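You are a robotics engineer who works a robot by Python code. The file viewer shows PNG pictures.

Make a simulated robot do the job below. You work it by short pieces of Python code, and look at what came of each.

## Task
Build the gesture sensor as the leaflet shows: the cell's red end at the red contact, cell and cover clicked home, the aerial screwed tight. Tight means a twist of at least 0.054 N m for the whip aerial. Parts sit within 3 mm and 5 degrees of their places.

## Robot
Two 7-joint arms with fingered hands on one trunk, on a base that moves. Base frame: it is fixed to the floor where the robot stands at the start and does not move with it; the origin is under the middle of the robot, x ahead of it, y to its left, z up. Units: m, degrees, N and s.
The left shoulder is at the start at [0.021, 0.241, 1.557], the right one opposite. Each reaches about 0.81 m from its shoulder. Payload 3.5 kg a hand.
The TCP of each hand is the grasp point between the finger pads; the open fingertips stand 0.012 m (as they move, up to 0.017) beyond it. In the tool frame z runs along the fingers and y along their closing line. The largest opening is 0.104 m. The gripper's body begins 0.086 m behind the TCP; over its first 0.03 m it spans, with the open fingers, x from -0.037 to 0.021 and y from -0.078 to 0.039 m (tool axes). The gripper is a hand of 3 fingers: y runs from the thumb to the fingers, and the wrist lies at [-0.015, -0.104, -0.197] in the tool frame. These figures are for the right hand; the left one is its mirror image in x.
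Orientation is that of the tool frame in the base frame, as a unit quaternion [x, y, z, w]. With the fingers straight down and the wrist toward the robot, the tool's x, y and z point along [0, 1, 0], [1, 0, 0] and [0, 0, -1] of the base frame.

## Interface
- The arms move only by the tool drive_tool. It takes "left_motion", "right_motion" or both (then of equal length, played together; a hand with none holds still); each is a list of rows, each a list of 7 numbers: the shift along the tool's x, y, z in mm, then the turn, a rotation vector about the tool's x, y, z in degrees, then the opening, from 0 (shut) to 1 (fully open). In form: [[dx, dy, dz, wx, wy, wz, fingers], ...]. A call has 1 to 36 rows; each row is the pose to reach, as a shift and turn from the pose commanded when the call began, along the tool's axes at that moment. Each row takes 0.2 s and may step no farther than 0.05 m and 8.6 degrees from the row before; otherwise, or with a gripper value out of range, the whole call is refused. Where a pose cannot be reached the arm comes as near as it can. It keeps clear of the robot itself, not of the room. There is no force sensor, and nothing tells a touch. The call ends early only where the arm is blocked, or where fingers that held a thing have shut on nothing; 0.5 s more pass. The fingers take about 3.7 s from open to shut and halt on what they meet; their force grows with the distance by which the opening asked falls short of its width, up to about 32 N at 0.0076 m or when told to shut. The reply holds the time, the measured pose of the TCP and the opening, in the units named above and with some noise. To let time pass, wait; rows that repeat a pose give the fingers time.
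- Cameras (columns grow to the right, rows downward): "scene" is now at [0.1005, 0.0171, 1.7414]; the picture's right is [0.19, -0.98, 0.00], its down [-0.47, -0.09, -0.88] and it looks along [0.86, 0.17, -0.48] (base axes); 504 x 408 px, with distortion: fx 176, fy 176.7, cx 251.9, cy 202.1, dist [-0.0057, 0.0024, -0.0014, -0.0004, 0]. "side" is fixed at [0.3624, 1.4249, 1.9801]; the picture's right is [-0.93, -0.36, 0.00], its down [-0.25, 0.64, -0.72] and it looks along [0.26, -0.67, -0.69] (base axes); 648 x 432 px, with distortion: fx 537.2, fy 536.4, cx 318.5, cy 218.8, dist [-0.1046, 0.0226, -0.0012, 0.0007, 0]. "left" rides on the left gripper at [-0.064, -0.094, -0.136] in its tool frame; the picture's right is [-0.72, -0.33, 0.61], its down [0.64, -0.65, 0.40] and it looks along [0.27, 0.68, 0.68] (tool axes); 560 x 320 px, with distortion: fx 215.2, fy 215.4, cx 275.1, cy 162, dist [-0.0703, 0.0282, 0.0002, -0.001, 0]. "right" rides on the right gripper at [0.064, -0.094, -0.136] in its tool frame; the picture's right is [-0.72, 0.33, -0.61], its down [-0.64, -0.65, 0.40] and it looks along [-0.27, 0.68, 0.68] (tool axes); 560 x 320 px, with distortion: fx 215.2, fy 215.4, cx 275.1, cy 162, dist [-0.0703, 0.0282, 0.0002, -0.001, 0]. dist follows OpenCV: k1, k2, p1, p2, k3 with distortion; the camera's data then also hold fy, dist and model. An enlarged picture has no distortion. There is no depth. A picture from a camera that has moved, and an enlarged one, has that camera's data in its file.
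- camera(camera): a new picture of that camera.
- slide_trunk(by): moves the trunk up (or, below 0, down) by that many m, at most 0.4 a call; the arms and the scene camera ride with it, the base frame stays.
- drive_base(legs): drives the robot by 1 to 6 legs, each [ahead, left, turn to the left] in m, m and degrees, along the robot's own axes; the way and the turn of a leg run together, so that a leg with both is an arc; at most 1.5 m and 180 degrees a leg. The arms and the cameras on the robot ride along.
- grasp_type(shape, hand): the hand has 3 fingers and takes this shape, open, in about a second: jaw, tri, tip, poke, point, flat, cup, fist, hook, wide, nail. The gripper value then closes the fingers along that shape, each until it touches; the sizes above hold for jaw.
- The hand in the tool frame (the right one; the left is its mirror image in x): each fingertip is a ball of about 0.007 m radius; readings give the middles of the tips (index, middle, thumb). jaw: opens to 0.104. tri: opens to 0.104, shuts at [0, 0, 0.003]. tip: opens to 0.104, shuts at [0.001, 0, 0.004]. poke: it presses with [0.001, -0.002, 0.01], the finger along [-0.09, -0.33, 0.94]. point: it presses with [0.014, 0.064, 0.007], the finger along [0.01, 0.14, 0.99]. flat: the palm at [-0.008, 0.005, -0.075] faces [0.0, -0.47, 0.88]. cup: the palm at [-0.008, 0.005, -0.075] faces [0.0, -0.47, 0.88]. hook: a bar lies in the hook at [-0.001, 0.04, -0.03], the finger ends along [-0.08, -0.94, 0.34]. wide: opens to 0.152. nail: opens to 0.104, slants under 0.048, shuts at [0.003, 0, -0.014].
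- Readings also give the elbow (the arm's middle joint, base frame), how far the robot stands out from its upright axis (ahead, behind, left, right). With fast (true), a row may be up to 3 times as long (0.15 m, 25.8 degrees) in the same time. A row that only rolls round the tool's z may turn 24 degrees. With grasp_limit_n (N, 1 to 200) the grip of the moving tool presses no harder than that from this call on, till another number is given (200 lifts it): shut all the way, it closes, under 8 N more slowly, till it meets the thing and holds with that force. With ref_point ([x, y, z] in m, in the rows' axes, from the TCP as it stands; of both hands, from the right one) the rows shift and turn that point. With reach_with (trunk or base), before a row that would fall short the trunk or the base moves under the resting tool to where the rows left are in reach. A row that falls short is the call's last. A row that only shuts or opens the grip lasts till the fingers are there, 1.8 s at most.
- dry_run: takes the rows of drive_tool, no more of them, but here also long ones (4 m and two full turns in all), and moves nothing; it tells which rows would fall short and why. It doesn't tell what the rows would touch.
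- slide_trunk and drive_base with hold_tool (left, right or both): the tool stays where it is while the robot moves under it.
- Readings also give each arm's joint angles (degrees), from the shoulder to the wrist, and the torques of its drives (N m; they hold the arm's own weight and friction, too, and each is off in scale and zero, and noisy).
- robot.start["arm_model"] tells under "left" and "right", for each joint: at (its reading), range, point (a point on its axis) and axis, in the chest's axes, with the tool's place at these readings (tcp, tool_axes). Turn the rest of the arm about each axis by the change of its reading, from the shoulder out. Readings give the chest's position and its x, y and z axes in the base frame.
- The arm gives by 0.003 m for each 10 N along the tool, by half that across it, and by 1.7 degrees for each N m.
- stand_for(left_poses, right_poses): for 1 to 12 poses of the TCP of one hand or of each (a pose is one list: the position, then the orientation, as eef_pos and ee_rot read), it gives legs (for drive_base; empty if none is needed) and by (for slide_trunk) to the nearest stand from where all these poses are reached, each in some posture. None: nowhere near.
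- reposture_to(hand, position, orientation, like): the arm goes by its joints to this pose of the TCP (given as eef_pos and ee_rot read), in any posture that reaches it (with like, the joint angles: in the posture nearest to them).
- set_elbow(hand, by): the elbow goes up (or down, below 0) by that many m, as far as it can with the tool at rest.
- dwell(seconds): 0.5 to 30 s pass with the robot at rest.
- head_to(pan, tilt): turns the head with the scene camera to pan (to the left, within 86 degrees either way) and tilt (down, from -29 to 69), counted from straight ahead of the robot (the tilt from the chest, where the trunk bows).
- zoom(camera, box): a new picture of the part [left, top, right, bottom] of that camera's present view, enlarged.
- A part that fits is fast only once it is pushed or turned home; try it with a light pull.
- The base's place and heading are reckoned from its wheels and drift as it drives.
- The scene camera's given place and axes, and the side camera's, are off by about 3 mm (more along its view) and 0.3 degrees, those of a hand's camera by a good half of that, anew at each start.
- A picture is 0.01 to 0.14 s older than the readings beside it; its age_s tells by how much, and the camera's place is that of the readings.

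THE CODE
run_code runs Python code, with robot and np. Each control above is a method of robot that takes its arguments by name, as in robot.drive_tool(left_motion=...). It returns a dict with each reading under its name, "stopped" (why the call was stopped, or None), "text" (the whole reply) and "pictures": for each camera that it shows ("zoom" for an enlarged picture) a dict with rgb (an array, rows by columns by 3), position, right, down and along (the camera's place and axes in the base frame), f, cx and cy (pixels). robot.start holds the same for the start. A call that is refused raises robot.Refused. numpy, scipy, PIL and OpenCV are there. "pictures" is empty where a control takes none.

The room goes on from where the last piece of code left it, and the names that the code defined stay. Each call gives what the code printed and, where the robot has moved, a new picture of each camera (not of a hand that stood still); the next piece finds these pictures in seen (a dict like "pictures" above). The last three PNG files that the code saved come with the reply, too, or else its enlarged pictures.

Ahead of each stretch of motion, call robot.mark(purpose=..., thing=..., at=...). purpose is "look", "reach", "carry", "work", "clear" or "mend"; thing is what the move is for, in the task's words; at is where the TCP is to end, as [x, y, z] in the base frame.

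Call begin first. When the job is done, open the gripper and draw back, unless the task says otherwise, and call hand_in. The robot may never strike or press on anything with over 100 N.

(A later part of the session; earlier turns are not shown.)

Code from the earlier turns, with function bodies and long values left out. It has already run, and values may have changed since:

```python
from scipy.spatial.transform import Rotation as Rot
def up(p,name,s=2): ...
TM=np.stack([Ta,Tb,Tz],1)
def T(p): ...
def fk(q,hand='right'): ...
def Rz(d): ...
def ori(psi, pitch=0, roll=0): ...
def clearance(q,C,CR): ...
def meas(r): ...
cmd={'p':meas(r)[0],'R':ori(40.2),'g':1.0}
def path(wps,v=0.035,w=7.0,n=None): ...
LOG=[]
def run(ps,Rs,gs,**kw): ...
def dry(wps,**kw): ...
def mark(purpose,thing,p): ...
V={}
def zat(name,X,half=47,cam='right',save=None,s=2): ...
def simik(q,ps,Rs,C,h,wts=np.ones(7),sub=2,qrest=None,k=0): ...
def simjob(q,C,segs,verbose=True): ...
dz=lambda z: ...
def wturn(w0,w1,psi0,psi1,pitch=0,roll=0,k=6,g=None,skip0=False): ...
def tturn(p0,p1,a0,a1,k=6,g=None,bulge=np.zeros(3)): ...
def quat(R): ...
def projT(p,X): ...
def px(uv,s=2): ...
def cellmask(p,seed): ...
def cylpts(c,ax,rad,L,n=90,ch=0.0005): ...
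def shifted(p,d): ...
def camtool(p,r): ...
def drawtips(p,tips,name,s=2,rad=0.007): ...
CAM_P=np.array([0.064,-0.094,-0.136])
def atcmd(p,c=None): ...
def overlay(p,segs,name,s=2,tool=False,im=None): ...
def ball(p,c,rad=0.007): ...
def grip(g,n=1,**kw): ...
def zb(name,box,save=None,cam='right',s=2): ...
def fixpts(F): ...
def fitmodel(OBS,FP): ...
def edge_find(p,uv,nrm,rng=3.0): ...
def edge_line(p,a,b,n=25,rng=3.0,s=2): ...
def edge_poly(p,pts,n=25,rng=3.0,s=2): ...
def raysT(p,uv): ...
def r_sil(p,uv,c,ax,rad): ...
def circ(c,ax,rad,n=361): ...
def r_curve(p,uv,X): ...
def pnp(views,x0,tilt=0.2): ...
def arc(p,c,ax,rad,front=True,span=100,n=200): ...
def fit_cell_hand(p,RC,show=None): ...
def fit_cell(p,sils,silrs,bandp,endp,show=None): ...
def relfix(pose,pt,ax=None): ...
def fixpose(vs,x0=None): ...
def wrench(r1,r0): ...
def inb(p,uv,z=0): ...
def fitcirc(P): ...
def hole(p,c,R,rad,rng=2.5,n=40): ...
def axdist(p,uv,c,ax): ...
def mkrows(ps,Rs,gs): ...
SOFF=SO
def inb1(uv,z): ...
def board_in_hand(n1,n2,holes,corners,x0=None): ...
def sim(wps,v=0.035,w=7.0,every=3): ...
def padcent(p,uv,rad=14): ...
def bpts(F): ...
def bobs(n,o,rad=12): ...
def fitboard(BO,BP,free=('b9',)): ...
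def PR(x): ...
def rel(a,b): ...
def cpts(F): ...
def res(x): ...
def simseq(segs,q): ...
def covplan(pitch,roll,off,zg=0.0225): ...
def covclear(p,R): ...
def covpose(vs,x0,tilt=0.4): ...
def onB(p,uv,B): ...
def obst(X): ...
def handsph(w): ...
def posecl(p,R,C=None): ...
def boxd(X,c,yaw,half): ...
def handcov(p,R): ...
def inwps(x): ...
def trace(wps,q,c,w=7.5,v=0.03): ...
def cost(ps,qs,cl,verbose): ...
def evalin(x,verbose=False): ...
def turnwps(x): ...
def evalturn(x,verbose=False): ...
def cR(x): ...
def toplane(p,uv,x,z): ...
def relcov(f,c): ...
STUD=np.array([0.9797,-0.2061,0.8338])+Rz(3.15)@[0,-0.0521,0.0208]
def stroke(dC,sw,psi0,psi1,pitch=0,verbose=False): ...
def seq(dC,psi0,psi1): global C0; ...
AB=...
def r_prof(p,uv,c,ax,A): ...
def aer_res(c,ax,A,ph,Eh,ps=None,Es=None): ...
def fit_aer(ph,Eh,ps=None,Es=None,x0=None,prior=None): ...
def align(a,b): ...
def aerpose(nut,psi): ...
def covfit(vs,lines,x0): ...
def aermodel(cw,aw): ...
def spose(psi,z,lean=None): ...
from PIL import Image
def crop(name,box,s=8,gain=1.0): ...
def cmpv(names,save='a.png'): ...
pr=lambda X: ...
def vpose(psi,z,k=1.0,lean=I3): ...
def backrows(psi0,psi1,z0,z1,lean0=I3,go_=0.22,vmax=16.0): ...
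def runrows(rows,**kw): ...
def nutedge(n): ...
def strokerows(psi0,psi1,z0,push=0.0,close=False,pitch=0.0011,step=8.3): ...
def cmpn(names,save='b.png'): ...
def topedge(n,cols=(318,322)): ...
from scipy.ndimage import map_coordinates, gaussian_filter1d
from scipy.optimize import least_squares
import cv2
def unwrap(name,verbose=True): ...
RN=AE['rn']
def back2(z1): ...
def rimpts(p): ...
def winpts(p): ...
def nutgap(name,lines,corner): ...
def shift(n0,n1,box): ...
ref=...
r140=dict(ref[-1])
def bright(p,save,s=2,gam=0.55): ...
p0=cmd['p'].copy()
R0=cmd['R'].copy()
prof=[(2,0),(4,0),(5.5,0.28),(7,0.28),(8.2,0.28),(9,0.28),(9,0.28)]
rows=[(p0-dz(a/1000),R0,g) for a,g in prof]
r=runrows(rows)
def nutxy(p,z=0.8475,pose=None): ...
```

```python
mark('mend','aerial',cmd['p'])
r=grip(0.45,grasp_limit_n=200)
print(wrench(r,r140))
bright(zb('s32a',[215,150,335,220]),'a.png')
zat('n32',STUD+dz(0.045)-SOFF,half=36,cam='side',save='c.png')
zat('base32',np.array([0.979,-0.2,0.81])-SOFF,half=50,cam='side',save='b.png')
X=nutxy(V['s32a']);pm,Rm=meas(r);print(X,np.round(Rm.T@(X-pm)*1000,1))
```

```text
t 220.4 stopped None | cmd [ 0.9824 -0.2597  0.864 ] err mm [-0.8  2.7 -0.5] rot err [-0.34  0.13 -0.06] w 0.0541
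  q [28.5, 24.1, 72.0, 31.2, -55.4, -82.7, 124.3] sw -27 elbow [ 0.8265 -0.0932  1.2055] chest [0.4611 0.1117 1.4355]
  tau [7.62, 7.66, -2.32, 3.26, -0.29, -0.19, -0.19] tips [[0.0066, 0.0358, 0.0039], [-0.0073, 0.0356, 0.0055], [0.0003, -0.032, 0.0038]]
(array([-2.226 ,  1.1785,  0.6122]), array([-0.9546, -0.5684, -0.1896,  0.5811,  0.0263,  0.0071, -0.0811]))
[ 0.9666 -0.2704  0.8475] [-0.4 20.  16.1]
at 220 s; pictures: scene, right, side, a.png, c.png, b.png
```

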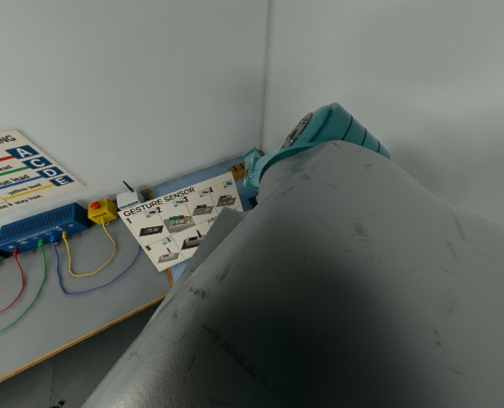

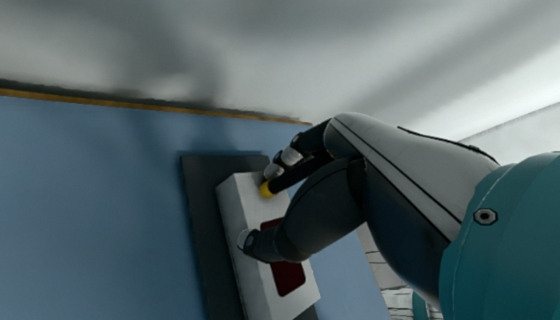

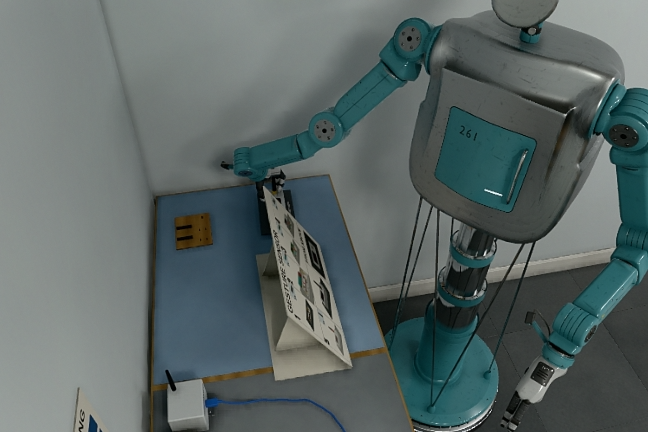

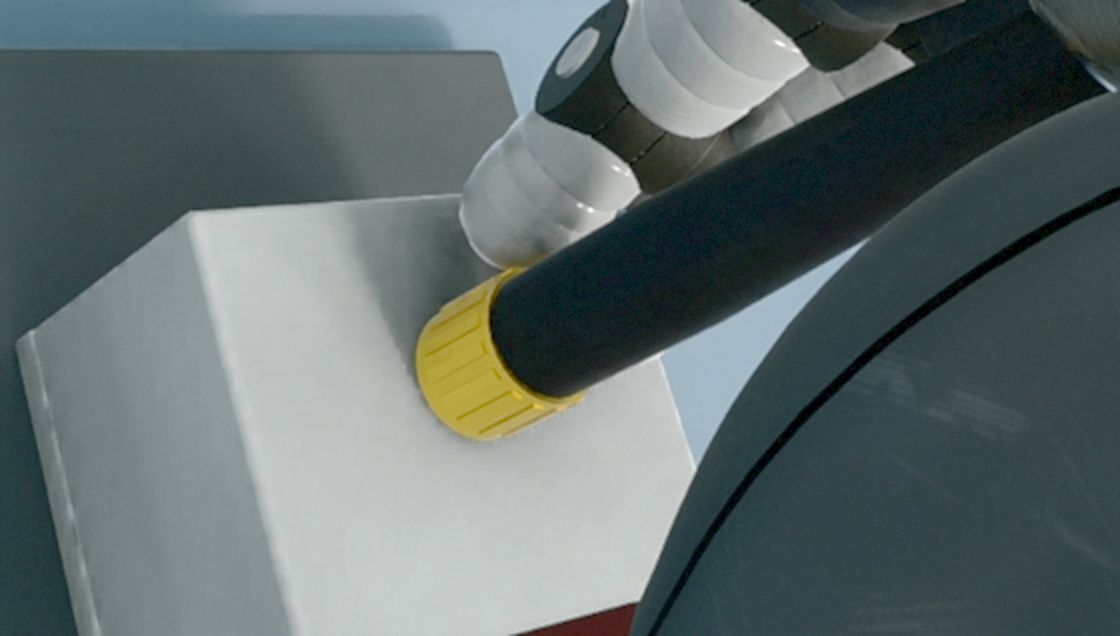

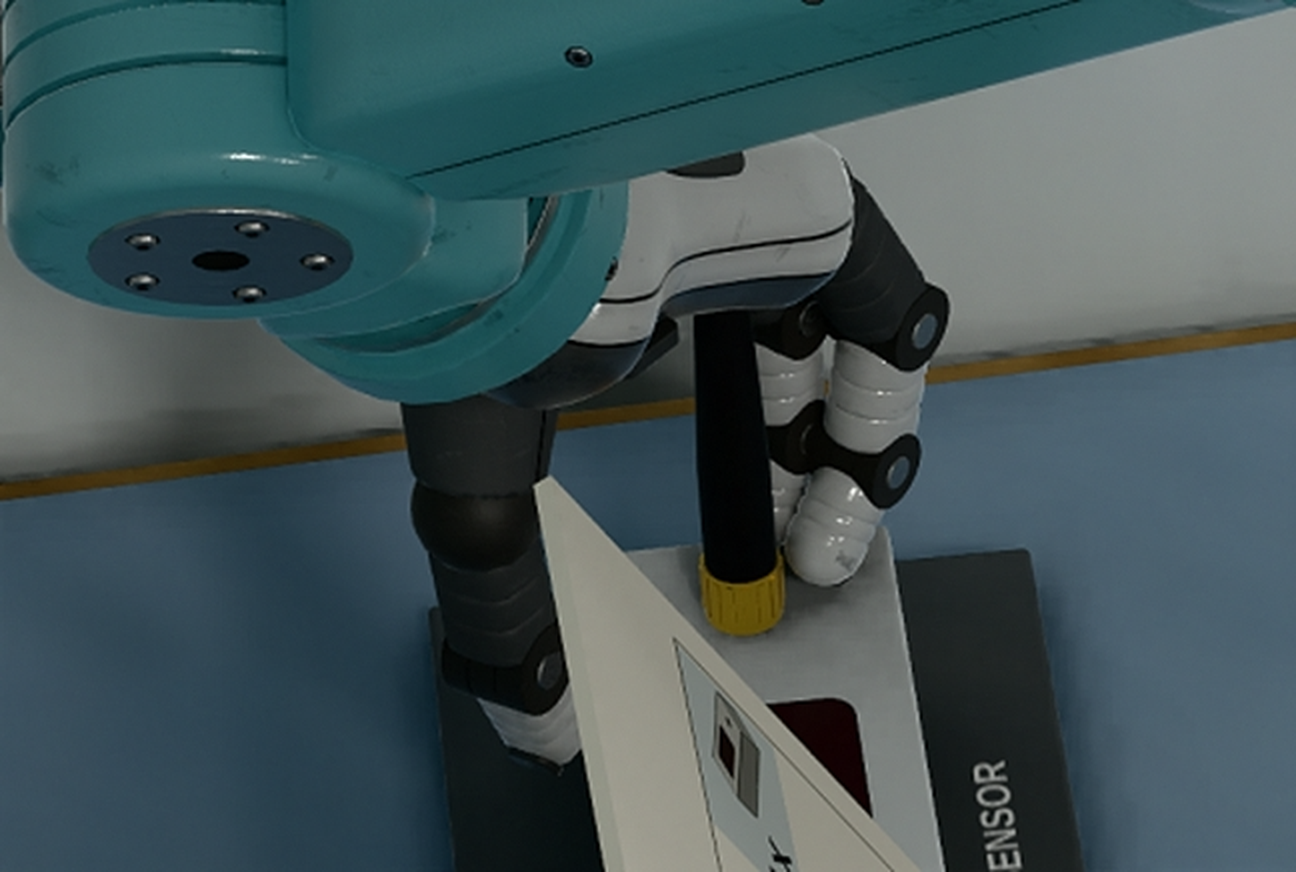

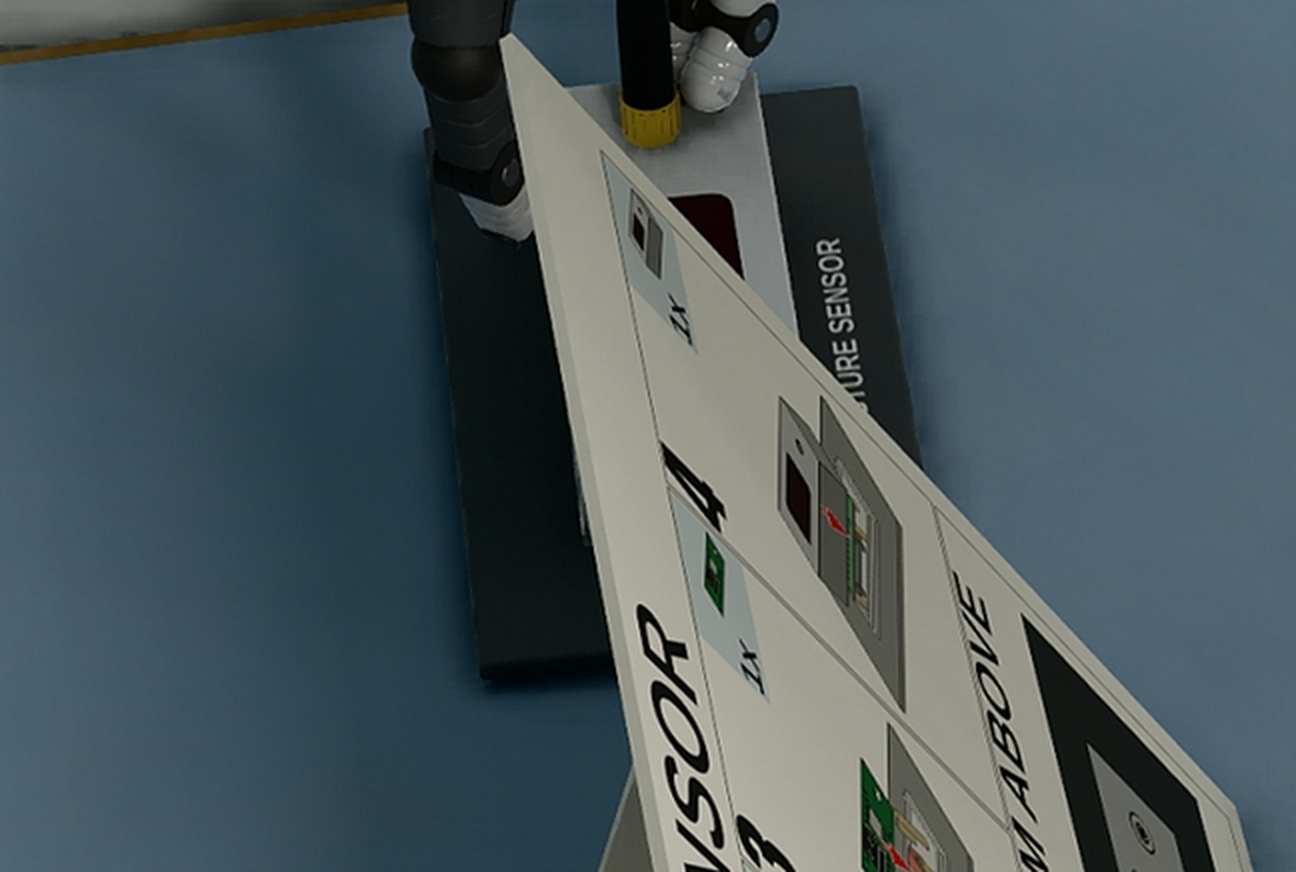

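```python
import matplotlib
matplotlib.use('Agg')
import matplotlib.pyplot as plt
```

```text
Traceback (most recent call last):
  File "code128", line 1, in <module>
    import matplotlib
ModuleNotFoundError: No module named 'matplotlib'
at 220 s; pictures: none, as the robot has not moved
```

```python
def cyaw(p,a,b,z=0.8473):
    uv=edge_line(p,a,b,rng=4.0);o,dd=raysT(p,uv);Q=(o+dd*((z-o[2])/dd[:,2])[:,None])[:,:2]
    u,s_,vt=np.linalg.svd(Q-Q.mean(0));ang=np.degrees(np.arctan2(vt[0,1],vt[0,0]));return (ang+45)%90-45
def phase(name,edge,RR=0.0074,hs=(0.003,0.0075)):
    p=V[name];im=p['rgb'].astype(float);yel=((im[...,0]-im[...,2])>35)&(im[...,0]>55)
    c=nutxy(p);cam=T(p['position']);a0=np.degrees(np.arctan2(cam[1]-c[1],cam[0]-c[0]))
    ang=np.arange(-60,60,0.25);H=np.linspace(*hs,10)
    U=np.array([projT(p,c+np.c_[RR*np.cos(np.radians(a0+ang)),RR*np.sin(np.radians(a0+ang)),np.full(len(ang),h)]) for h in H])
    I=map_coordinates(im[...,0]+im[...,1],[U[...,1],U[...,0]],order=1);M=map_coordinates(cv2.erode(yel.astype(np.uint8),np.ones((3,3))).astype(float),[U[...,1],U[...,0]],order=1)>0.99
    prof=np.where(M.sum(0)>3,(I*M).sum(0)/np.maximum(M.sum(0),1),np.nan);okk=np.isfinite(prof)
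    pf=np.interp(ang,ang[okk],prof[okk]);hp=gaussian_filter1d(pf,2)-gaussian_filter1d(pf,12)
    mins=[(float(ang[i]),round(float(hp[i]))) for i in range(2,len(ang)-2) if hp[i]<-6.5 and hp[i]<hp[i-1] and hp[i]<=hp[i+1] and okk[i]]
    y=cyaw(p,*edge)
    g=[round((a+(6 if a<0 else -6)+a0-y)%22.5,1) for a,b in mins]
    print(name,'az %.1f cover yaw %.2f'%(a0,y),mins,'groove phase on cover',[float(x) for x in g])
phase('s27n',([430,105],[454,420]))
phase('s28n',([610,579],[870,612]))
phase('s29n',([660,601],[910,576]))
phase('s30n',([750,533],[975,450]))
phase('s30a',([110,206],[380,163]))
phase('s31a',([450,480],[595,441]))
phase('s31a',([200,68],[410,53]))
phase('s32a',([215,210],[440,195]))
zb('s32n',[222,160,316,214],'a.png');zat('n32z',np.array([0.9666,-0.2704,0.855])-SOFF,half=20,cam='side',save='c.png')
```

```text
s27n az 113.2 cover yaw 2.96 [(-50.75, -8), (-34.75, -19), (-14.75, -22), (19.0, -16)] groove phase on cover [20.5, 14.0, 11.5, 10.8]
s28n az 34.3 cover yaw 2.88 [(-52.25, -7), (-35.0, -17), (-14.25, -21), (19.5, -23)] groove phase on cover [7.7, 2.4, 0.7, 22.4]
s29n az 23.2 cover yaw 2.47 [(-35.75, -17), (-13.5, -17), (20.5, -24)] groove phase on cover [13.5, 13.2, 12.7]
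s30n az 10.0 cover yaw 1.19 [(-24.25, -9), (-11.75, -15), (8.75, -22)] groove phase on cover [13.0, 3.0, 11.5]
s30a az 10.0 cover yaw 1.29 [(-12.0, -15), (8.5, -25)] groove phase on cover [2.7, 11.2]
s31a az 15.3 cover yaw -1.06 [(-31.75, -17), (-9.75, -9), (24.0, -22), (45.5, -21)] groove phase on cover [13.1, 12.6, 11.9, 10.9]
s31a az 15.3 cover yaw -0.93 [(-31.75, -17), (-9.75, -9), (24.0, -22), (45.5, -21)] groove phase on cover [13.0, 12.5, 11.7, 10.7]
s32a az 14.1 cover yaw -0.95 [(-52.0, -10), (-30.75, -17), (-8.5, -10), (2.75, -8), (25.0, -23), (46.5, -26)] groove phase on cover [14.0, 12.8, 12.5, 11.8, 11.5, 10.5]
at 220 s; pictures: a.png, c.png
```

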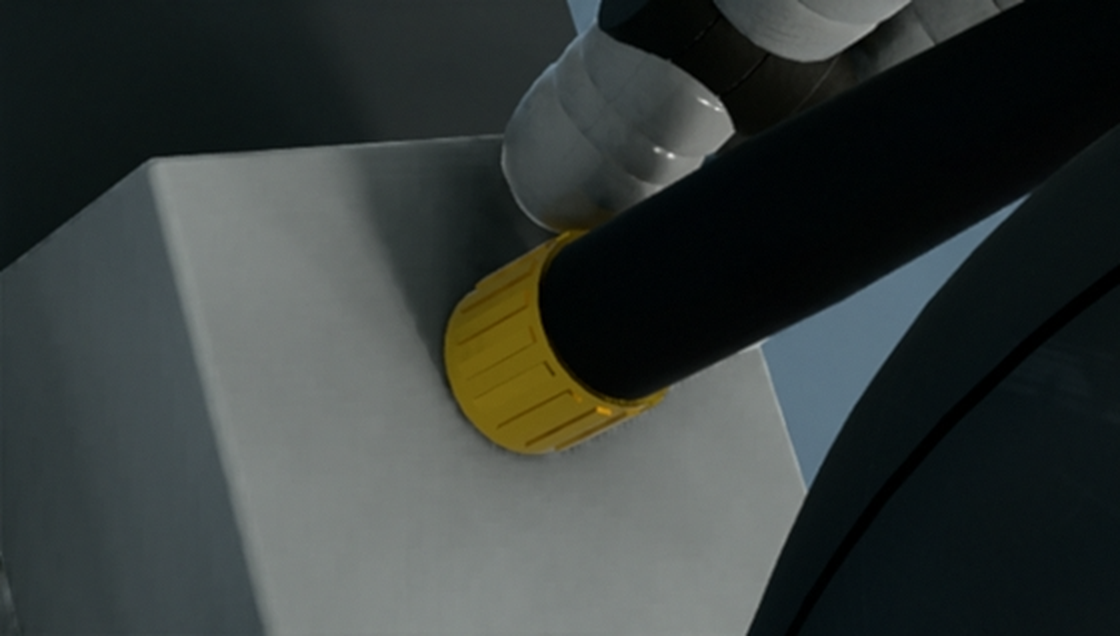

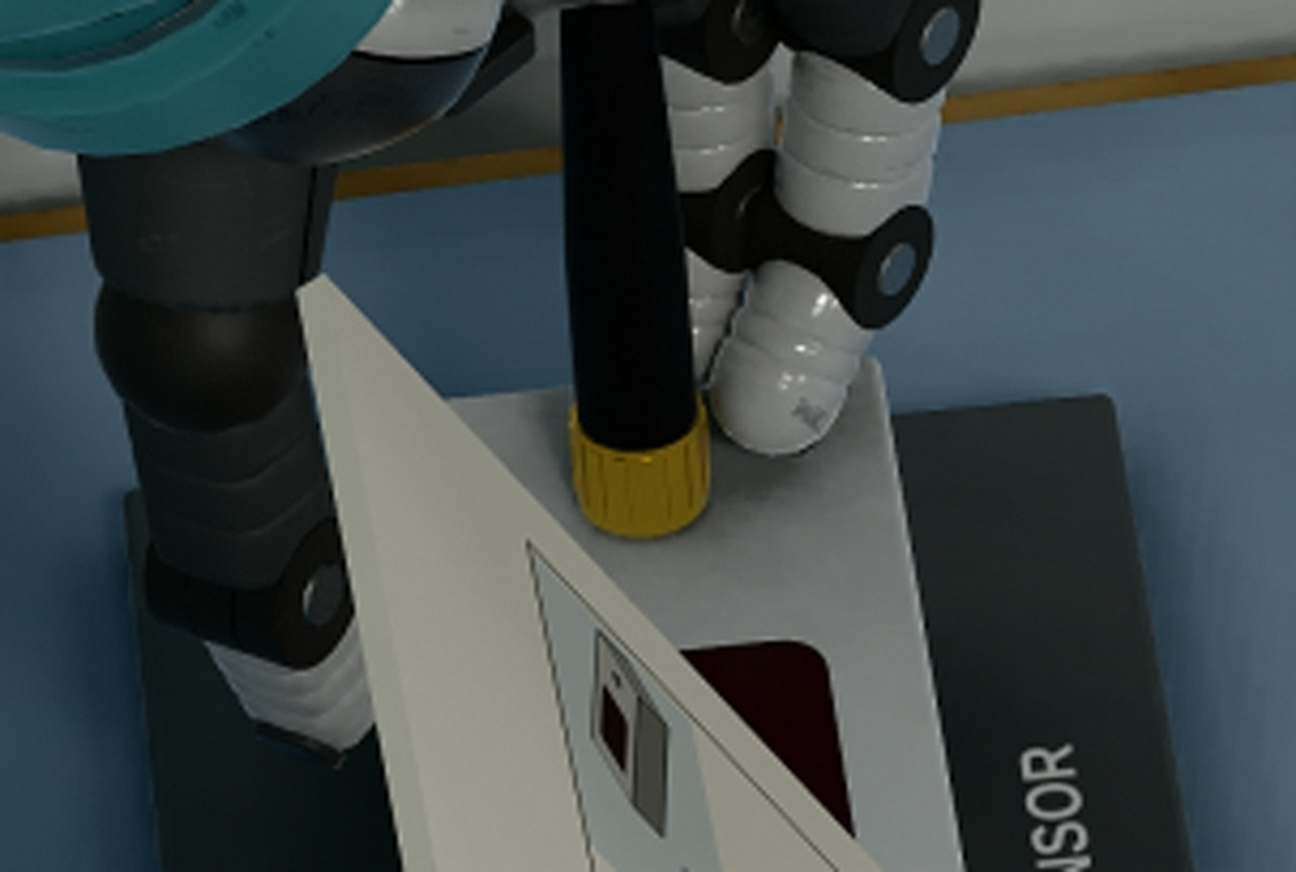

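```python
def rimfit(p,z=0.8475,span=(-75,75),rn=None):
    im=p['rgb'].astype(float);d=im[...,0]-im[...,2];lum=im[...,2]
    c=nutxy(p);cam=T(p['position'])
    for it in range(3):
        a0=np.degrees(np.arctan2(cam[1]-c[1],cam[0]-c[0]));P=[];A=[]
        for a in np.arange(span[0],span[1],2.5):
            e=np.array([np.cos(np.radians(a0+a)),np.sin(np.radians(a0+a)),0]);t=np.linspace(-0.001,0.001,41)
            U=projT(p,c+e*(RN+t)[:,None]);v=map_coordinates(d,[U[:,1],U[:,0]],order=1)
            hi=v[:8].mean();lo=v[-8:].mean()
            if hi<45 or lo>20: continue
            m=(hi+lo)/2;j=np.argmax(v<m);tt=t[j-1]+(v[j-1]-m)/(v[j-1]-v[j])*(t[1]-t[0]);P.append((c+e*(RN+tt))[:2]);A.append(a)
        P=np.array(P);s=least_squares(lambda x:(np.linalg.norm(P-x,axis=1)-RN)*1000,c[:2],x_scale=0.001,loss='soft_l1',f_scale=0.05);c=np.r_[s.x,z]
    return c,(min(A),max(A)),np.std(s.fun),np.array(A),s.fun
def unw(name,edge,span,RR=0.0072):
    p=V[name];c,sp,sd,A,res=rimfit(p,span=span);y=cyaw(p,*edge);cam=T(p['position']);a0=np.degrees(np.arctan2(cam[1]-c[1],cam[0]-c[0]))
    base=22.5*round((a0-y)/22.5);ang=base+y+np.arange(-67.5,67.5,0.125);H=np.linspace(0.012,-0.001,100)
    U=np.array([projT(p,c+np.c_[RR*np.cos(np.radians(ang)),RR*np.sin(np.radians(ang)),np.full(len(ang),h)]) for h in H])
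    I=np.stack([map_coordinates(p['rgb'][...,k].astype(float),[U[...,1],U[...,0]],order=3) for k in range(3)],-1)
    m=np.median(I[60:80,400:680,0]);I=np.clip((I/m-0.45)*330,0,255);I[::3,::180]=[0,0,255];I[-2:]=0
    print(name,np.round(c,4),sp,'sd %.3f'%sd,'view rel %.1f'%(a0-y-base),'base',base)
    return I.astype(np.uint8)
c_,sp,sd,A,res=rimfit(V['s32n']);print(np.round(res[::3],2))
E={'s27n':([430,105],[454,420]),'s28n':([610,579],[870,612]),'s29n':([660,601],[910,576]),'s30n':([750,533],[975,450]),'s31a':([200,68],[410,53]),'s32n':([175,157],[480,136])}
S_={'s27n':(-60,35),'s28n':(-60,40),'s29n':(-60,45),'s30n':(-50,55),'s31a':(-60,55),'s32n':(-60,55)}
Image.fromarray(np.vstack([unw(n,E[n],S_[n]) for n in E])).save('a.png')
```

```text
[ 0.16  0.14  0.12  0.06  0.05  0.    0.   -0.05 -0.04 -0.04 -0.06 -0.01 -0.05 -0.02 -0.02  0.04  0.04  0.08  0.11  0.12]
s27n [ 0.9812 -0.2578  0.8475] (np.float64(-60.0), np.float64(32.5)) sd 0.045 view rel -2.6 base 112.5
s28n [ 0.9793 -0.2575  0.8475] (np.float64(-60.0), np.float64(37.5)) sd 0.039 view rel 8.7 base 22.5
s29n [ 0.9781 -0.2578  0.8475] (np.float64(-60.0), np.float64(42.5)) sd 0.048 view rel -1.7 base 22.5
s30n [ 0.9746 -0.2612  0.8475] (np.float64(-50.0), np.float64(52.5)) sd 0.050 view rel 10.1 base 0.0
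s31a [ 0.9662 -0.2727  0.8475] (np.float64(-60.0), np.float64(52.5)) sd 0.048 view rel -6.2 base 22.5
s32n [ 0.9667 -0.2705  0.8475] (np.float64(-60.0), np.float64(52.5)) sd 0.047 view rel -7.4 base 22.5
at 220 s; pictures: a.png
```

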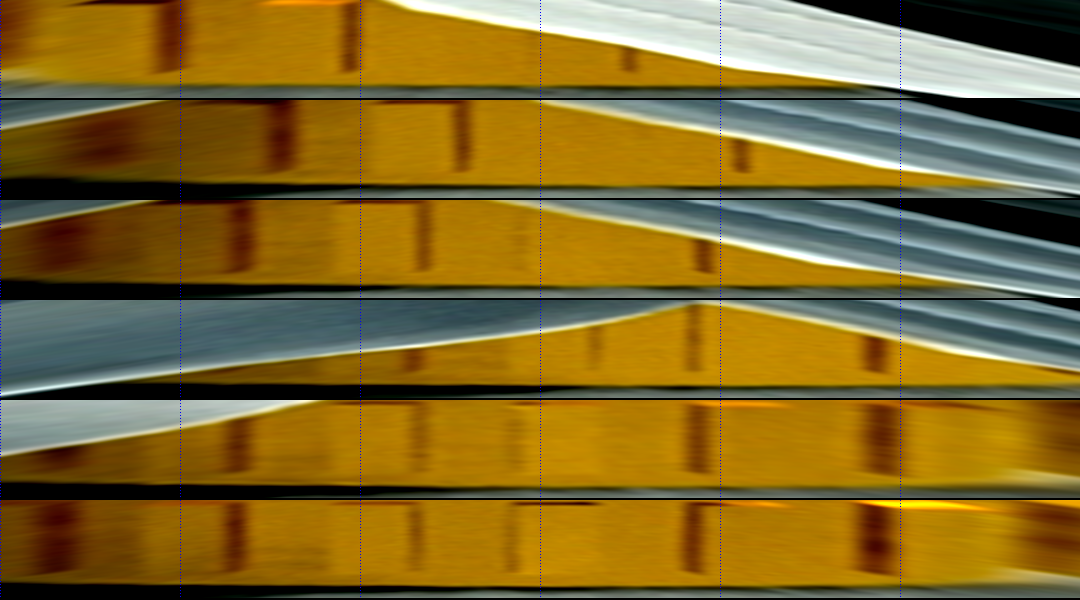

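```python
LL=[(c_,r_) for c_,r_ in LOG if r_['time_s']>=118]
TL=np.array([r_['left_joint torques'] for c_,r_ in LL]);print('left arm static sd',np.round(TL.std(0),3),len(TL))
for c_,r_ in LL:
    psi=np.degrees(np.arctan2(c_['R'][1,1],c_['R'][0,1]))
    print('%6.1f psi %5.0f g %.2f'%(r_['time_s'],psi,c_['g']),r_['right_joint torques'])
```

```text
left arm static sd [0.045 0.146 0.028 0.085 0.023 0.024 0.009] 34
 118.0 psi    30 g 0.00 [0.22, 7.84, 2.86, 1.52, 0.58, 0.22, -0.13]
 119.7 psi    -0 g 0.00 [0.53, 6.49, 2.9, 2.73, 0.05, 0.28, -0.23]
 122.3 psi   -72 g 0.00 [5.62, 5.25, -1.38, 3.1, -0.16, -0.17, -0.26]
 124.8 psi  -140 g 0.00 [8.57, 7.65, -2.04, 2.21, -0.2, -0.2, -0.05]
 129.2 psi    30 g 0.17 [0.49, 8.06, 3.02, 0.82, 0.48, 0.25, -0.04]
 133.6 psi   -85 g 0.00 [4.51, 6.31, -0.35, 3.21, -0.74, -0.41, -0.14]
 135.6 psi  -140 g 0.00 [8.01, 6.85, -1.76, 1.65, -0.29, -0.91, -0.18]
 140.6 psi    30 g 0.17 [0.99, 8.91, 2.93, 1.34, 0.55, 0.18, -0.08]
 144.0 psi   -45 g 0.00 [2.21, 4.86, 0.69, 3.63, -0.07, 0.24, -0.14]
 146.9 psi  -140 g 0.00 [8.56, 8.53, -2.29, 2.48, -0.33, -0.25, -0.09]
 151.2 psi    30 g 0.17 [0.49, 9.19, 2.72, 0.54, 0.42, 0.37, -0.13]
 154.8 psi   -45 g 0.00 [2.55, 5.59, 0.43, 4.13, -0.23, 0.25, -0.26]
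 156.5 psi   -65 g 0.00 [3.63, 6.91, -0.38, 3.9, -0.71, 0.01, -0.21]
 158.3 psi   -99 g 0.00 [6.71, 7.17, -1.98, 3.68, -0.74, -0.04, -0.05]
 160.0 psi  -140 g 0.00 [7.6, 7.26, -1.84, 2.17, -0.47, -1.03, -0.16]
 164.4 psi    30 g 0.17 [0.56, 9.18, 2.51, 1.79, 0.34, 0.27, -0.13]
 167.6 psi   -33 g 0.00 [1.9, 6.0, 1.42, 4.26, -0.29, 0.36, -0.12]
 170.9 psi  -140 g 0.00 [7.41, 7.29, -1.62, 1.53, -0.1, -0.6, -0.2]
 175.3 psi    30 g 0.17 [0.97, 8.02, 3.35, 1.75, 0.67, 0.33, -0.1]
 178.4 psi   -33 g 0.00 [1.7, 6.86, 1.94, 3.43, -0.58, 0.52, -0.16]
 181.6 psi  -140 g 0.00 [8.23, 6.69, -1.31, 1.5, -0.14, -1.07, -0.29]
 185.9 psi    30 g 0.20 [0.73, 9.12, 2.84, 1.13, 0.44, 0.23, -0.06]
 189.1 psi   -33 g 0.00 [2.18, 6.66, 1.01, 4.44, -0.28, 0.45, -0.12]
 192.3 psi  -140 g 0.00 [9.02, 7.55, -2.09, 2.66, -0.2, -0.45, -0.13]
 196.6 psi    30 g 0.20 [0.51, 8.41, 3.28, 1.18, 0.51, 0.12, -0.17]
 200.2 psi   -33 g 0.00 [1.47, 6.1, 1.08, 4.04, -0.06, 0.28, -0.13]
 203.5 psi  -140 g 0.00 [7.99, 6.65, -1.91, 2.4, 0.0, -1.0, -0.19]
 207.9 psi    30 g 0.20 [0.57, 9.34, 2.62, 0.96, 0.46, 0.24, -0.15]
 211.3 psi   -33 g 0.00 [0.83, 7.1, 2.49, 4.06, -0.41, 0.47, -0.23]
 214.0 psi  -112 g 0.00 [6.28, 6.78, -1.25, 2.55, -0.72, -1.07, -0.08]
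 215.6 psi  -123 g 0.00 [6.77, 7.66, -2.05, 3.19, -0.83, -0.64, -0.07]
 217.3 psi  -137 g 0.00 [5.7, 9.49, -2.07, 3.65, -1.35, -0.53, 0.1]
 219.2 psi  -137 g 0.28 [-2.24, 6.12, 0.76, 0.26, -0.79, -0.04, -0.12]
 220.4 psi  -137 g 0.45 [7.62, 7.66, -2.32, 3.26, -0.29, -0.19, -0.19]
at 220 s; pictures: none, as the robot has not moved
```

```python
def corner_shift(n0,n1,c0,c1,h=14):
    a=cv2.cvtColor(V[n0]['rgb'],cv2.COLOR_RGB2GRAY).astype(np.float32)[c0[1]-h:c0[1]+h,c0[0]-h:c0[0]+h]
    b=cv2.cvtColor(V[n1]['rgb'],cv2.COLOR_RGB2GRAY).astype(np.float32)[c1[1]-h:c1[1]+h,c1[0]-h:c1[0]+h]
    M=np.eye(2,3,dtype=np.float32);cc,M=cv2.findTransformECC(a,b,M,cv2.MOTION_TRANSLATION,(3,100,1e-6),None,3);return np.array(c1)+M[:,2]
def onz(p,uv,z):
    o,dd=raysT(p,np.array([uv],float));return (o+dd*((z-o[2])/dd[:,2])[:,None])[0]
u1=corner_shift('n','n32',[472,297],[514,275]);zc=0.8103-SOFF[2]
C0=onz(V['n'],[472,297],zc)+SOFF;C1=onz(V['n32'],u1,zc)+SOFF
AX0=np.array([0.9803,-0.2598,0.]);dy=-3.85
AX1=C1+Rz(dy)@(AX0-C0);CEN=C1+Rz(dy)@(np.array([0.978,-0.2,0])-C0)
print(C0,C1,'new axis',AX1[:2],'base centre moved',np.linalg.norm(CEN[:2]-[0.978,-0.2]))
print('hand cam at cmd',rimfit(atcmd(V['s32n']),span=(-60,55))[0]-np.mean([rimfit(atcmd(V[n]),z=z,span=(-60,35))[0] for n,z in (('s25n',0.8478),('s22n',0.8483),('s19n',0.8488))],0)+AX0)
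AXW=AX1[:2].copy()
def TILT(t): return Rot.from_rotvec([0,t,0],degrees=True).as_matrix()
GT=np.array([-0.0010,0.0003,0.0038])
def tpose(psi,z,t): 
    R=ori(psi)@TILT(t);return np.r_[AXW[:2],z]-R@GT,R
ZG=0.8725
p_,R_=tpose(-55,ZG,40);print('wrist',p_+R_@np.array([-0.015,-0.104,-0.197]),'cam',p_+R_@CAM_P)
wps=[(*tpose(-130,ZG,2),0.4),(*tpose(-92,ZG,20),0.32),(*tpose(-55,ZG,40),0.26)]
qs=sim(wps+[(*tpose(-95,ZG,40),0)],every=2)
d=dry(wps+[(*tpose(-95,ZG,40),0.26)])
```

```text
[ 0.9276 -0.3101  0.8103] [ 0.9102 -0.3195  0.8103] new axis [ 0.9661 -0.2728] base centre moved 0.016482573483873518
hand cam at cmd [ 0.9675 -0.2737 -0.0008]
wrist [ 0.7918 -0.2676  1.0173] cam [ 0.8792 -0.2186  1.0214]
0 [ 0.9762 -0.2652  0.869 ] [ 26  19  72  42 -55 -84 118] sw -26 [0.091 0.256 0.061]
2 [ 0.9666 -0.2731  0.8764] [ 20   9  71  62 -52 -80 106] sw -21 [0.08  0.285 0.067]
4 [ 0.9662 -0.2728  0.8764] [ 13   2  69  74 -48 -70  98] sw -17 [0.078 0.317 0.074]
6 [ 0.966  -0.2726  0.8764] [  6  -3  67  81 -41 -59  92] sw -11 [0.077 0.35  0.092]
8 [ 0.9656 -0.2726  0.8764] [ -2  -5  65  86 -30 -47  85] sw -1 [0.075 0.383 0.098]
10 [ 0.9651 -0.273   0.8762] [-12  -4  60  86 -13 -35  77] sw 17 [0.071 0.381 0.124]
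12 [ 0.9647 -0.2734  0.8761] [-24   3  51  81   6 -20  72] sw 41 [0.062 0.38  0.154]
14 [ 0.9646 -0.2735  0.8761] [-26   4  49  78  11 -12  70] sw 47 [0.06  0.38  0.163]
16 [ 0.9645 -0.2732  0.8761] [-11  -8  66  82  -5 -19  70] sw 14 [0.069 0.382 0.139]
18 [ 0.9645 -0.2727  0.8761] [  7 -13  84  83 -23 -19  72] sw -18 [0.075 0.384 0.113]
20 [ 0.9645 -0.2724  0.8761] [ 17 -14  95  82 -34 -16  75] sw -35 [0.078 0.386 0.102]
min [0.0581 0.2559 0.0606]
every row is in reach
right fingertips at the last pose, as now bent (base frame): [[0.983, 0.257, 0.878], [0.973, 0.251, 0.868], [0.948, 0.312, 0.874]]
at 220 s; pictures: scene, side
```

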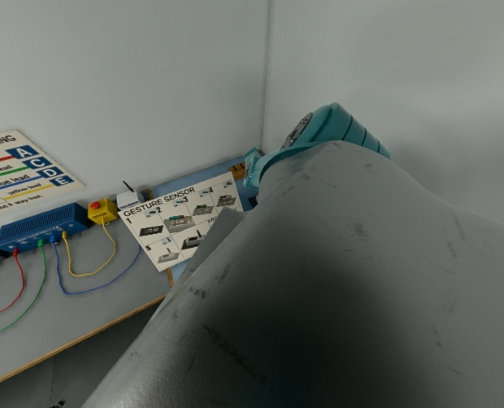

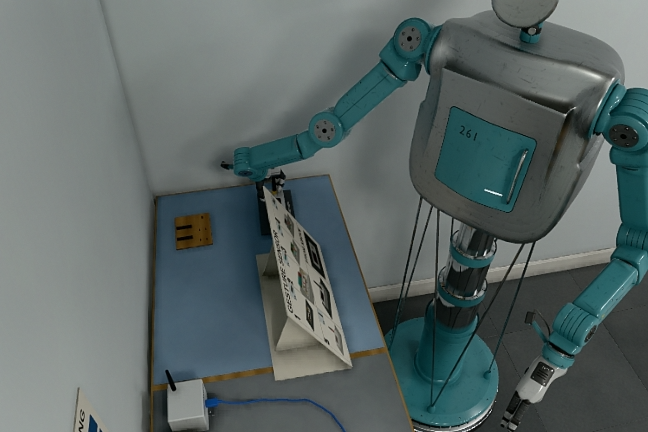

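```python
AXW=np.array([0.9664,-0.2730])
TI=36
wps=[(*tpose(-133,ZG,1),0.42),(*tpose(-102,ZG,18),0.34),(*tpose(-70,ZG,TI),0.27)]
qs=sim(wps+[(*tpose(-100,ZG,TI),0)],v=0.008,every=2)
CRr=TM.T@np.array(r['chest axes']).T;C_=cmd['p']-CRr@fk(np.array(r['right_joint angles']))[0]
ps,Rs,gs=path(wps,v=0.008,w=7.0)
for p_,R_,g_ in list(zip(ps,Rs,gs))[:6]:
    print(np.round(R_.T@(np.r_[AXW,0.8475+0.089]-p_)*1000,1),round(7+52*g_,1))
if np.min([clearance(q,C_,CRr) for q in qs])>0.04:
    mark('reach','aerial',ps[-1])
    r=run(ps,Rs,gs);rfreeT=r
    bright(zb('s33a',[200,170,320,240]),'a.png');zb('s33n',[195,175,289,229],'b.png')
    zat('n33',STUD+dz(0.045)-SOFF,half=36,cam='side',save='c.png')
```

```text
0 [ 0.9802 -0.2618  0.8658] [ 28  22  72  35 -55 -83 122] sw -26 [0.095 0.25  0.06 ]
2 [ 0.9702 -0.271   0.8741] [ 25  18  73  47 -54 -85 115] sw -25 [0.085 0.262 0.067]
4 [ 0.967  -0.2734  0.8764] [ 21  12  72  58 -53 -82 109] sw -22 [0.081 0.278 0.066]
6 [ 0.9666 -0.273   0.8764] [ 15   4  69  71 -50 -73 102] sw -18 [0.079 0.309 0.07 ]
8 [ 0.9663 -0.2727  0.8764] [  8  -2  67  79 -45 -62  97] sw -13 [0.078 0.341 0.081]
10 [ 0.9658 -0.2728  0.8764] [  0  -6  65  84 -36 -50  91] sw -5 [0.076 0.378 0.096]
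12 [ 0.9652 -0.2731  0.8762] [ -9  -6  62  86 -22 -37  85] sw 10 [0.072 0.382 0.115]
14 [ 0.965  -0.2732  0.8762] [-18  -3  56  83 -10 -24  81] sw 27 [0.068 0.381 0.138]
16 [ 0.965  -0.2731  0.8762] [ -6  -9  67  84 -25 -27  85] sw 4 [0.073 0.383 0.118]
18 [ 0.965  -0.2727  0.8762] [  7 -12  79  83 -42 -28  93] sw -18 [0.077 0.385 0.1  ]
20 [ 0.965  -0.2725  0.8762] [ 13 -13  84  82 -52 -29 100] sw -28 [0.079 0.386 0.093]
min [0.0683 0.2498 0.0595]
[ -1.2  17.8 -70.7] 30.2
[ -1.1  11.8 -67.1] 29.9
[ -0.6   4.2 -62.5] 29.4
[  0.    0.4 -60.2] 28.9
[  3.2  -0.6 -60.1] 28.2
[  6.8  -1.1 -59.7] 27.4
t 224.0 stopped None | cmd [ 0.965  -0.2732  0.8762] err mm [ 0.2  2.8 -0.5] rot err [-0.39  0.24  0.01] w 0.0297
  q [-23.4, 1.7, 47.4, 82.9, -18.0, -25.2, 98.4] sw 38 elbow [ 0.5683 -0.1512  1.1536] chest [0.4611 0.1112 1.4371]
  tau [0.26, 4.75, 0.67, 3.87, 0.07, 0.56, -0.15] tips [[0.009, 0.022, 0.0038], [-0.0087, 0.0213, 0.0043], [-0.0001, -0.0219, 0.0027]]
at 224 s; pictures: scene, right, side, a.png, b.png, c.png
```

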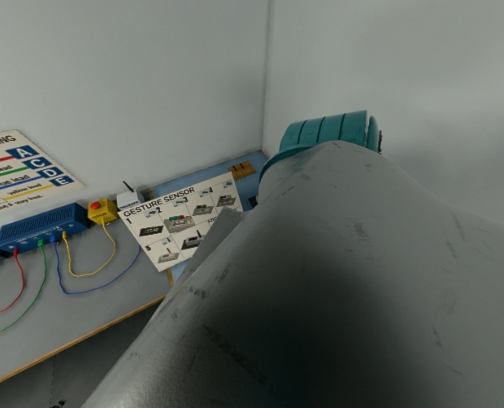

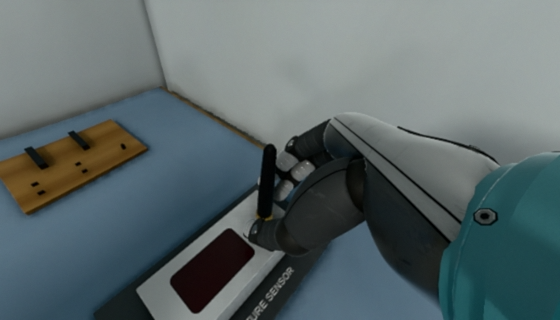

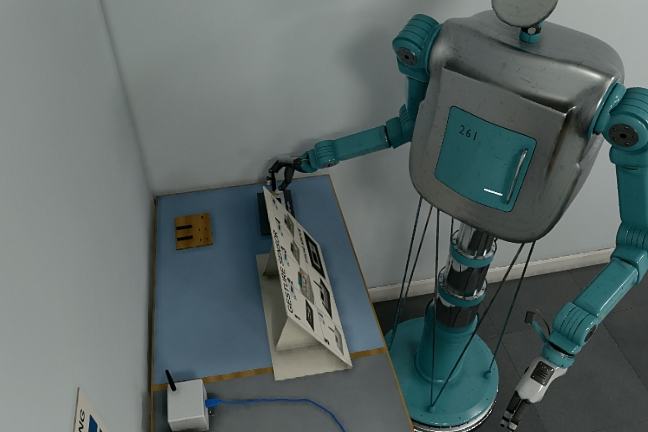

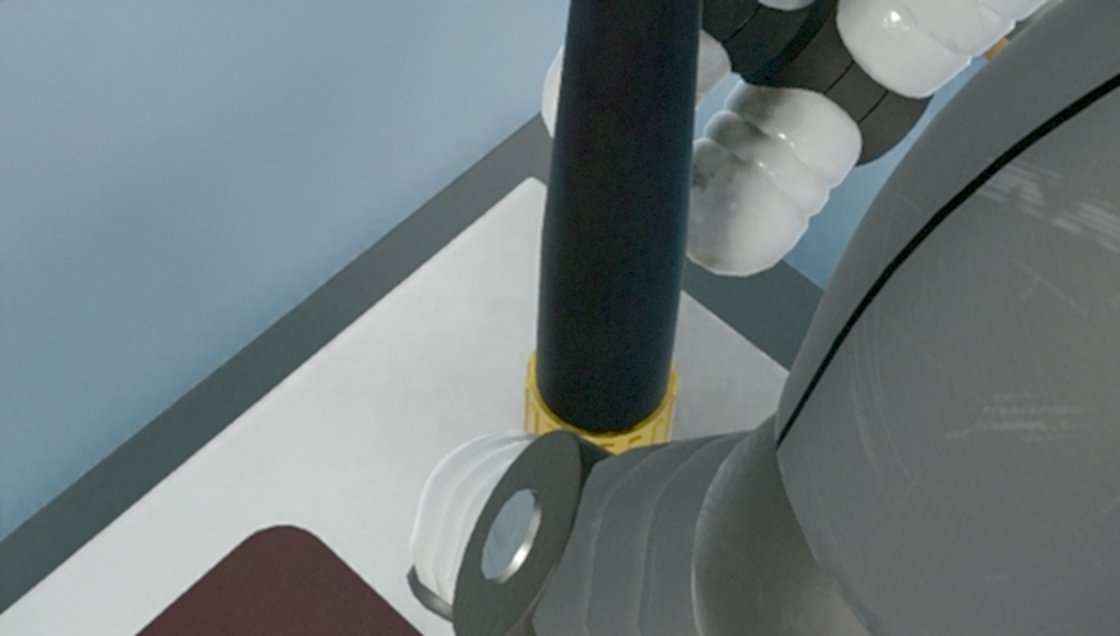

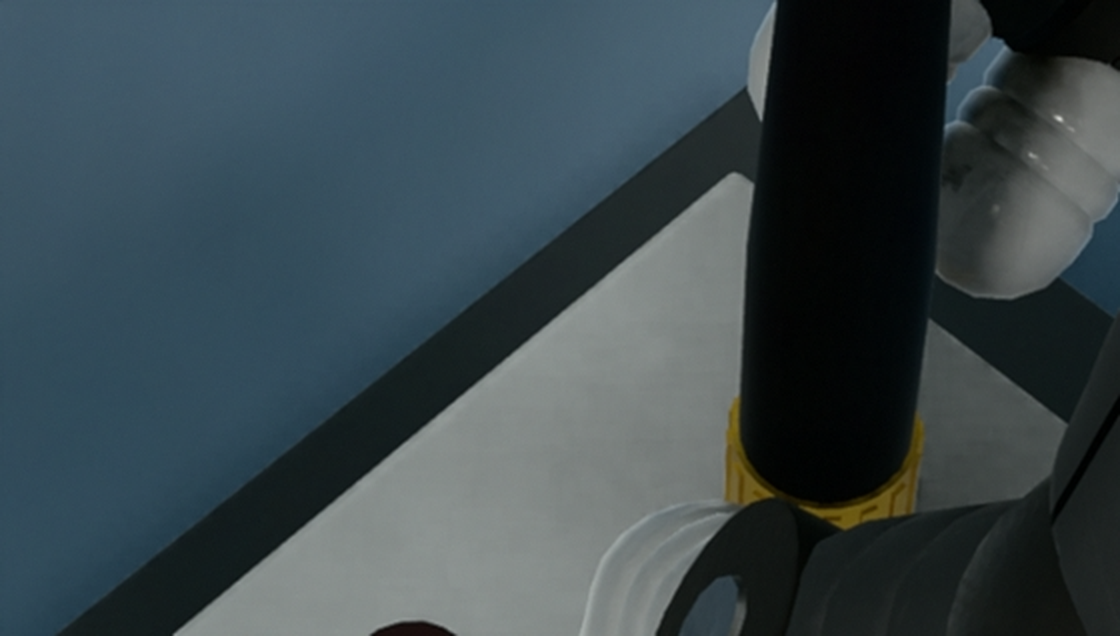

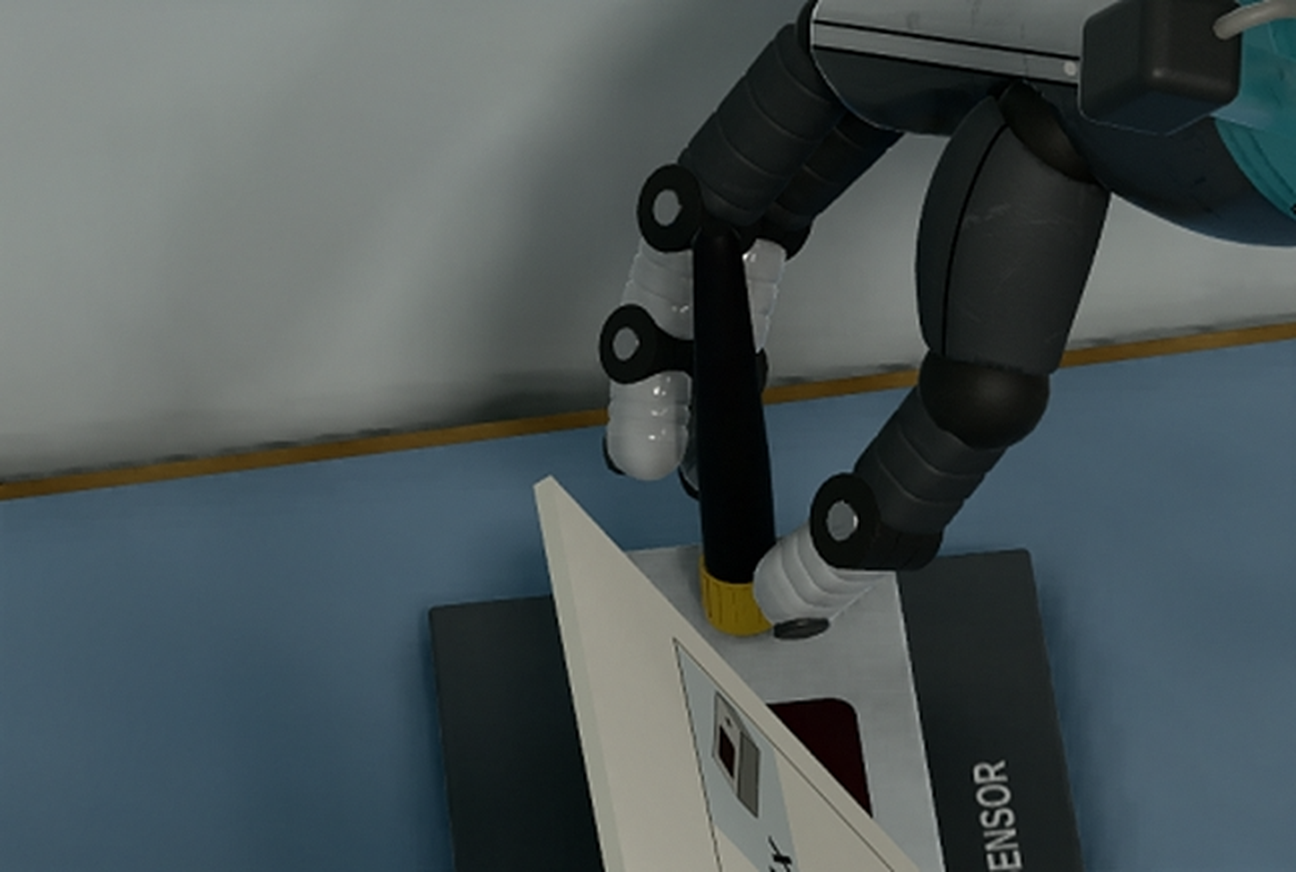

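```python
p=atcmd(V['s33a'])
e1=edge_line(p,[539,360],[541,250]);e2=edge_line(p,[671,365],[680,300])
jn=px([[560,417],[600,433],[640,424],[660,400]])
o,dd=raysT(p,jn);zt=0.8475+0.0124;Q=(o+dd*((zt-o[2])/dd[:,2])[:,None])[:,:2]
o,de=raysT(p,np.vstack([e1,e2]));nh=np.c_[-de[:,1],de[:,0]];nh/=np.linalg.norm(nh,axis=1)[:,None]
s=least_squares(lambda x:np.r_[(np.linalg.norm(Q-x,axis=1)-0.0064)*3,np.abs(nh@(x-o[:2]))-0.0064]*1000,AXW,x_scale=0.001)
print('axis (cmd frame)',s.x,np.std(s.fun),'in tool',np.round(cmd['R'].T@(np.r_[s.x,ZG]-cmd['p'])*1000,1))
tips=np.array(r['right_fingertips']);print(projT(p,tips@cmd['R'].T+cmd['p'])*2+0.5, 'px/mm',2*p['f']/185)
print(projT(p,np.array([np.r_[s.x,ZG]]))*2+0.5)
```

```text
axis (cmd frame) [ 0.9683 -0.2751] 0.12720172306630267 in tool [-0.1  3.   4.4]
[[613.243   91.7402]
 [736.7122 207.2468]
 [513.229  528.9002]] px/mm 10.414054054054054
[[608.0082 300.5424]]
at 224 s; pictures: none, as the robot has not moved
```

```python
AXT=np.array([0.9677,-0.2744,ZG]);PT0=cmd['p'].copy();RT0=cmd['R'].copy()
def tw(a,down=0.0): return AXT+Rz(-a)@(PT0-AXT)-dz(down),Rz(-a)@RT0
zat('n33z',np.array([0.9666,-0.2704,0.855])-SOFF,half=20,cam='side')
rows=[(PT0,RT0,0.0)]+[(*tw(a,min(a,6)/6*0.001),0.0) for a in (1.5,4.5,8.5,12.5,16.5,20,22.5,24)]
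mark('work','aerial',rows[-1][0])
r=runrows(rows,grasp_limit_n=20);rT1=r
bright(zb('s34a',[200,170,320,240]),'a.png')
zat('n34',STUD+dz(0.045)-SOFF,half=36,cam='side',save='c.png')
zat('n34z',np.array([0.9666,-0.2704,0.855])-SOFF,half=20,cam='side')
Image.fromarray(np.hstack([crop(n,[270,190,380,290],s=5) for n in ('n33z','n34z')])).save('b.png')
print(shift('n33','n34',[200,290,235,320]),shift('n33','n34',[495,262,530,292]))
```

```text
t 227.4 stopped None | cmd [ 0.9657 -0.2722  0.8752] err mm [1.6 4.1 0.4] rot err [-0.22 -0.09  0.29] w 0.0077
  q [-11.5, -3.6, 50.7, 82.9, -42.1, -43.2, 121.9] sw 13 elbow [ 0.5977 -0.0926  1.1366] chest [0.4613 0.1117 1.4372]
  tau [-0.14, 3.59, 0.91, 2.52, -0.14, -0.85, -0.11] tips [[0.0084, 0.009, 0.0042], [-0.009, 0.0122, 0.004], [-0.0013, -0.0084, 0.0017]]
[-0.05  0.05] [0.08 0.1 ]
at 227 s; pictures: scene, right, side, a.png, c.png, b.png
```

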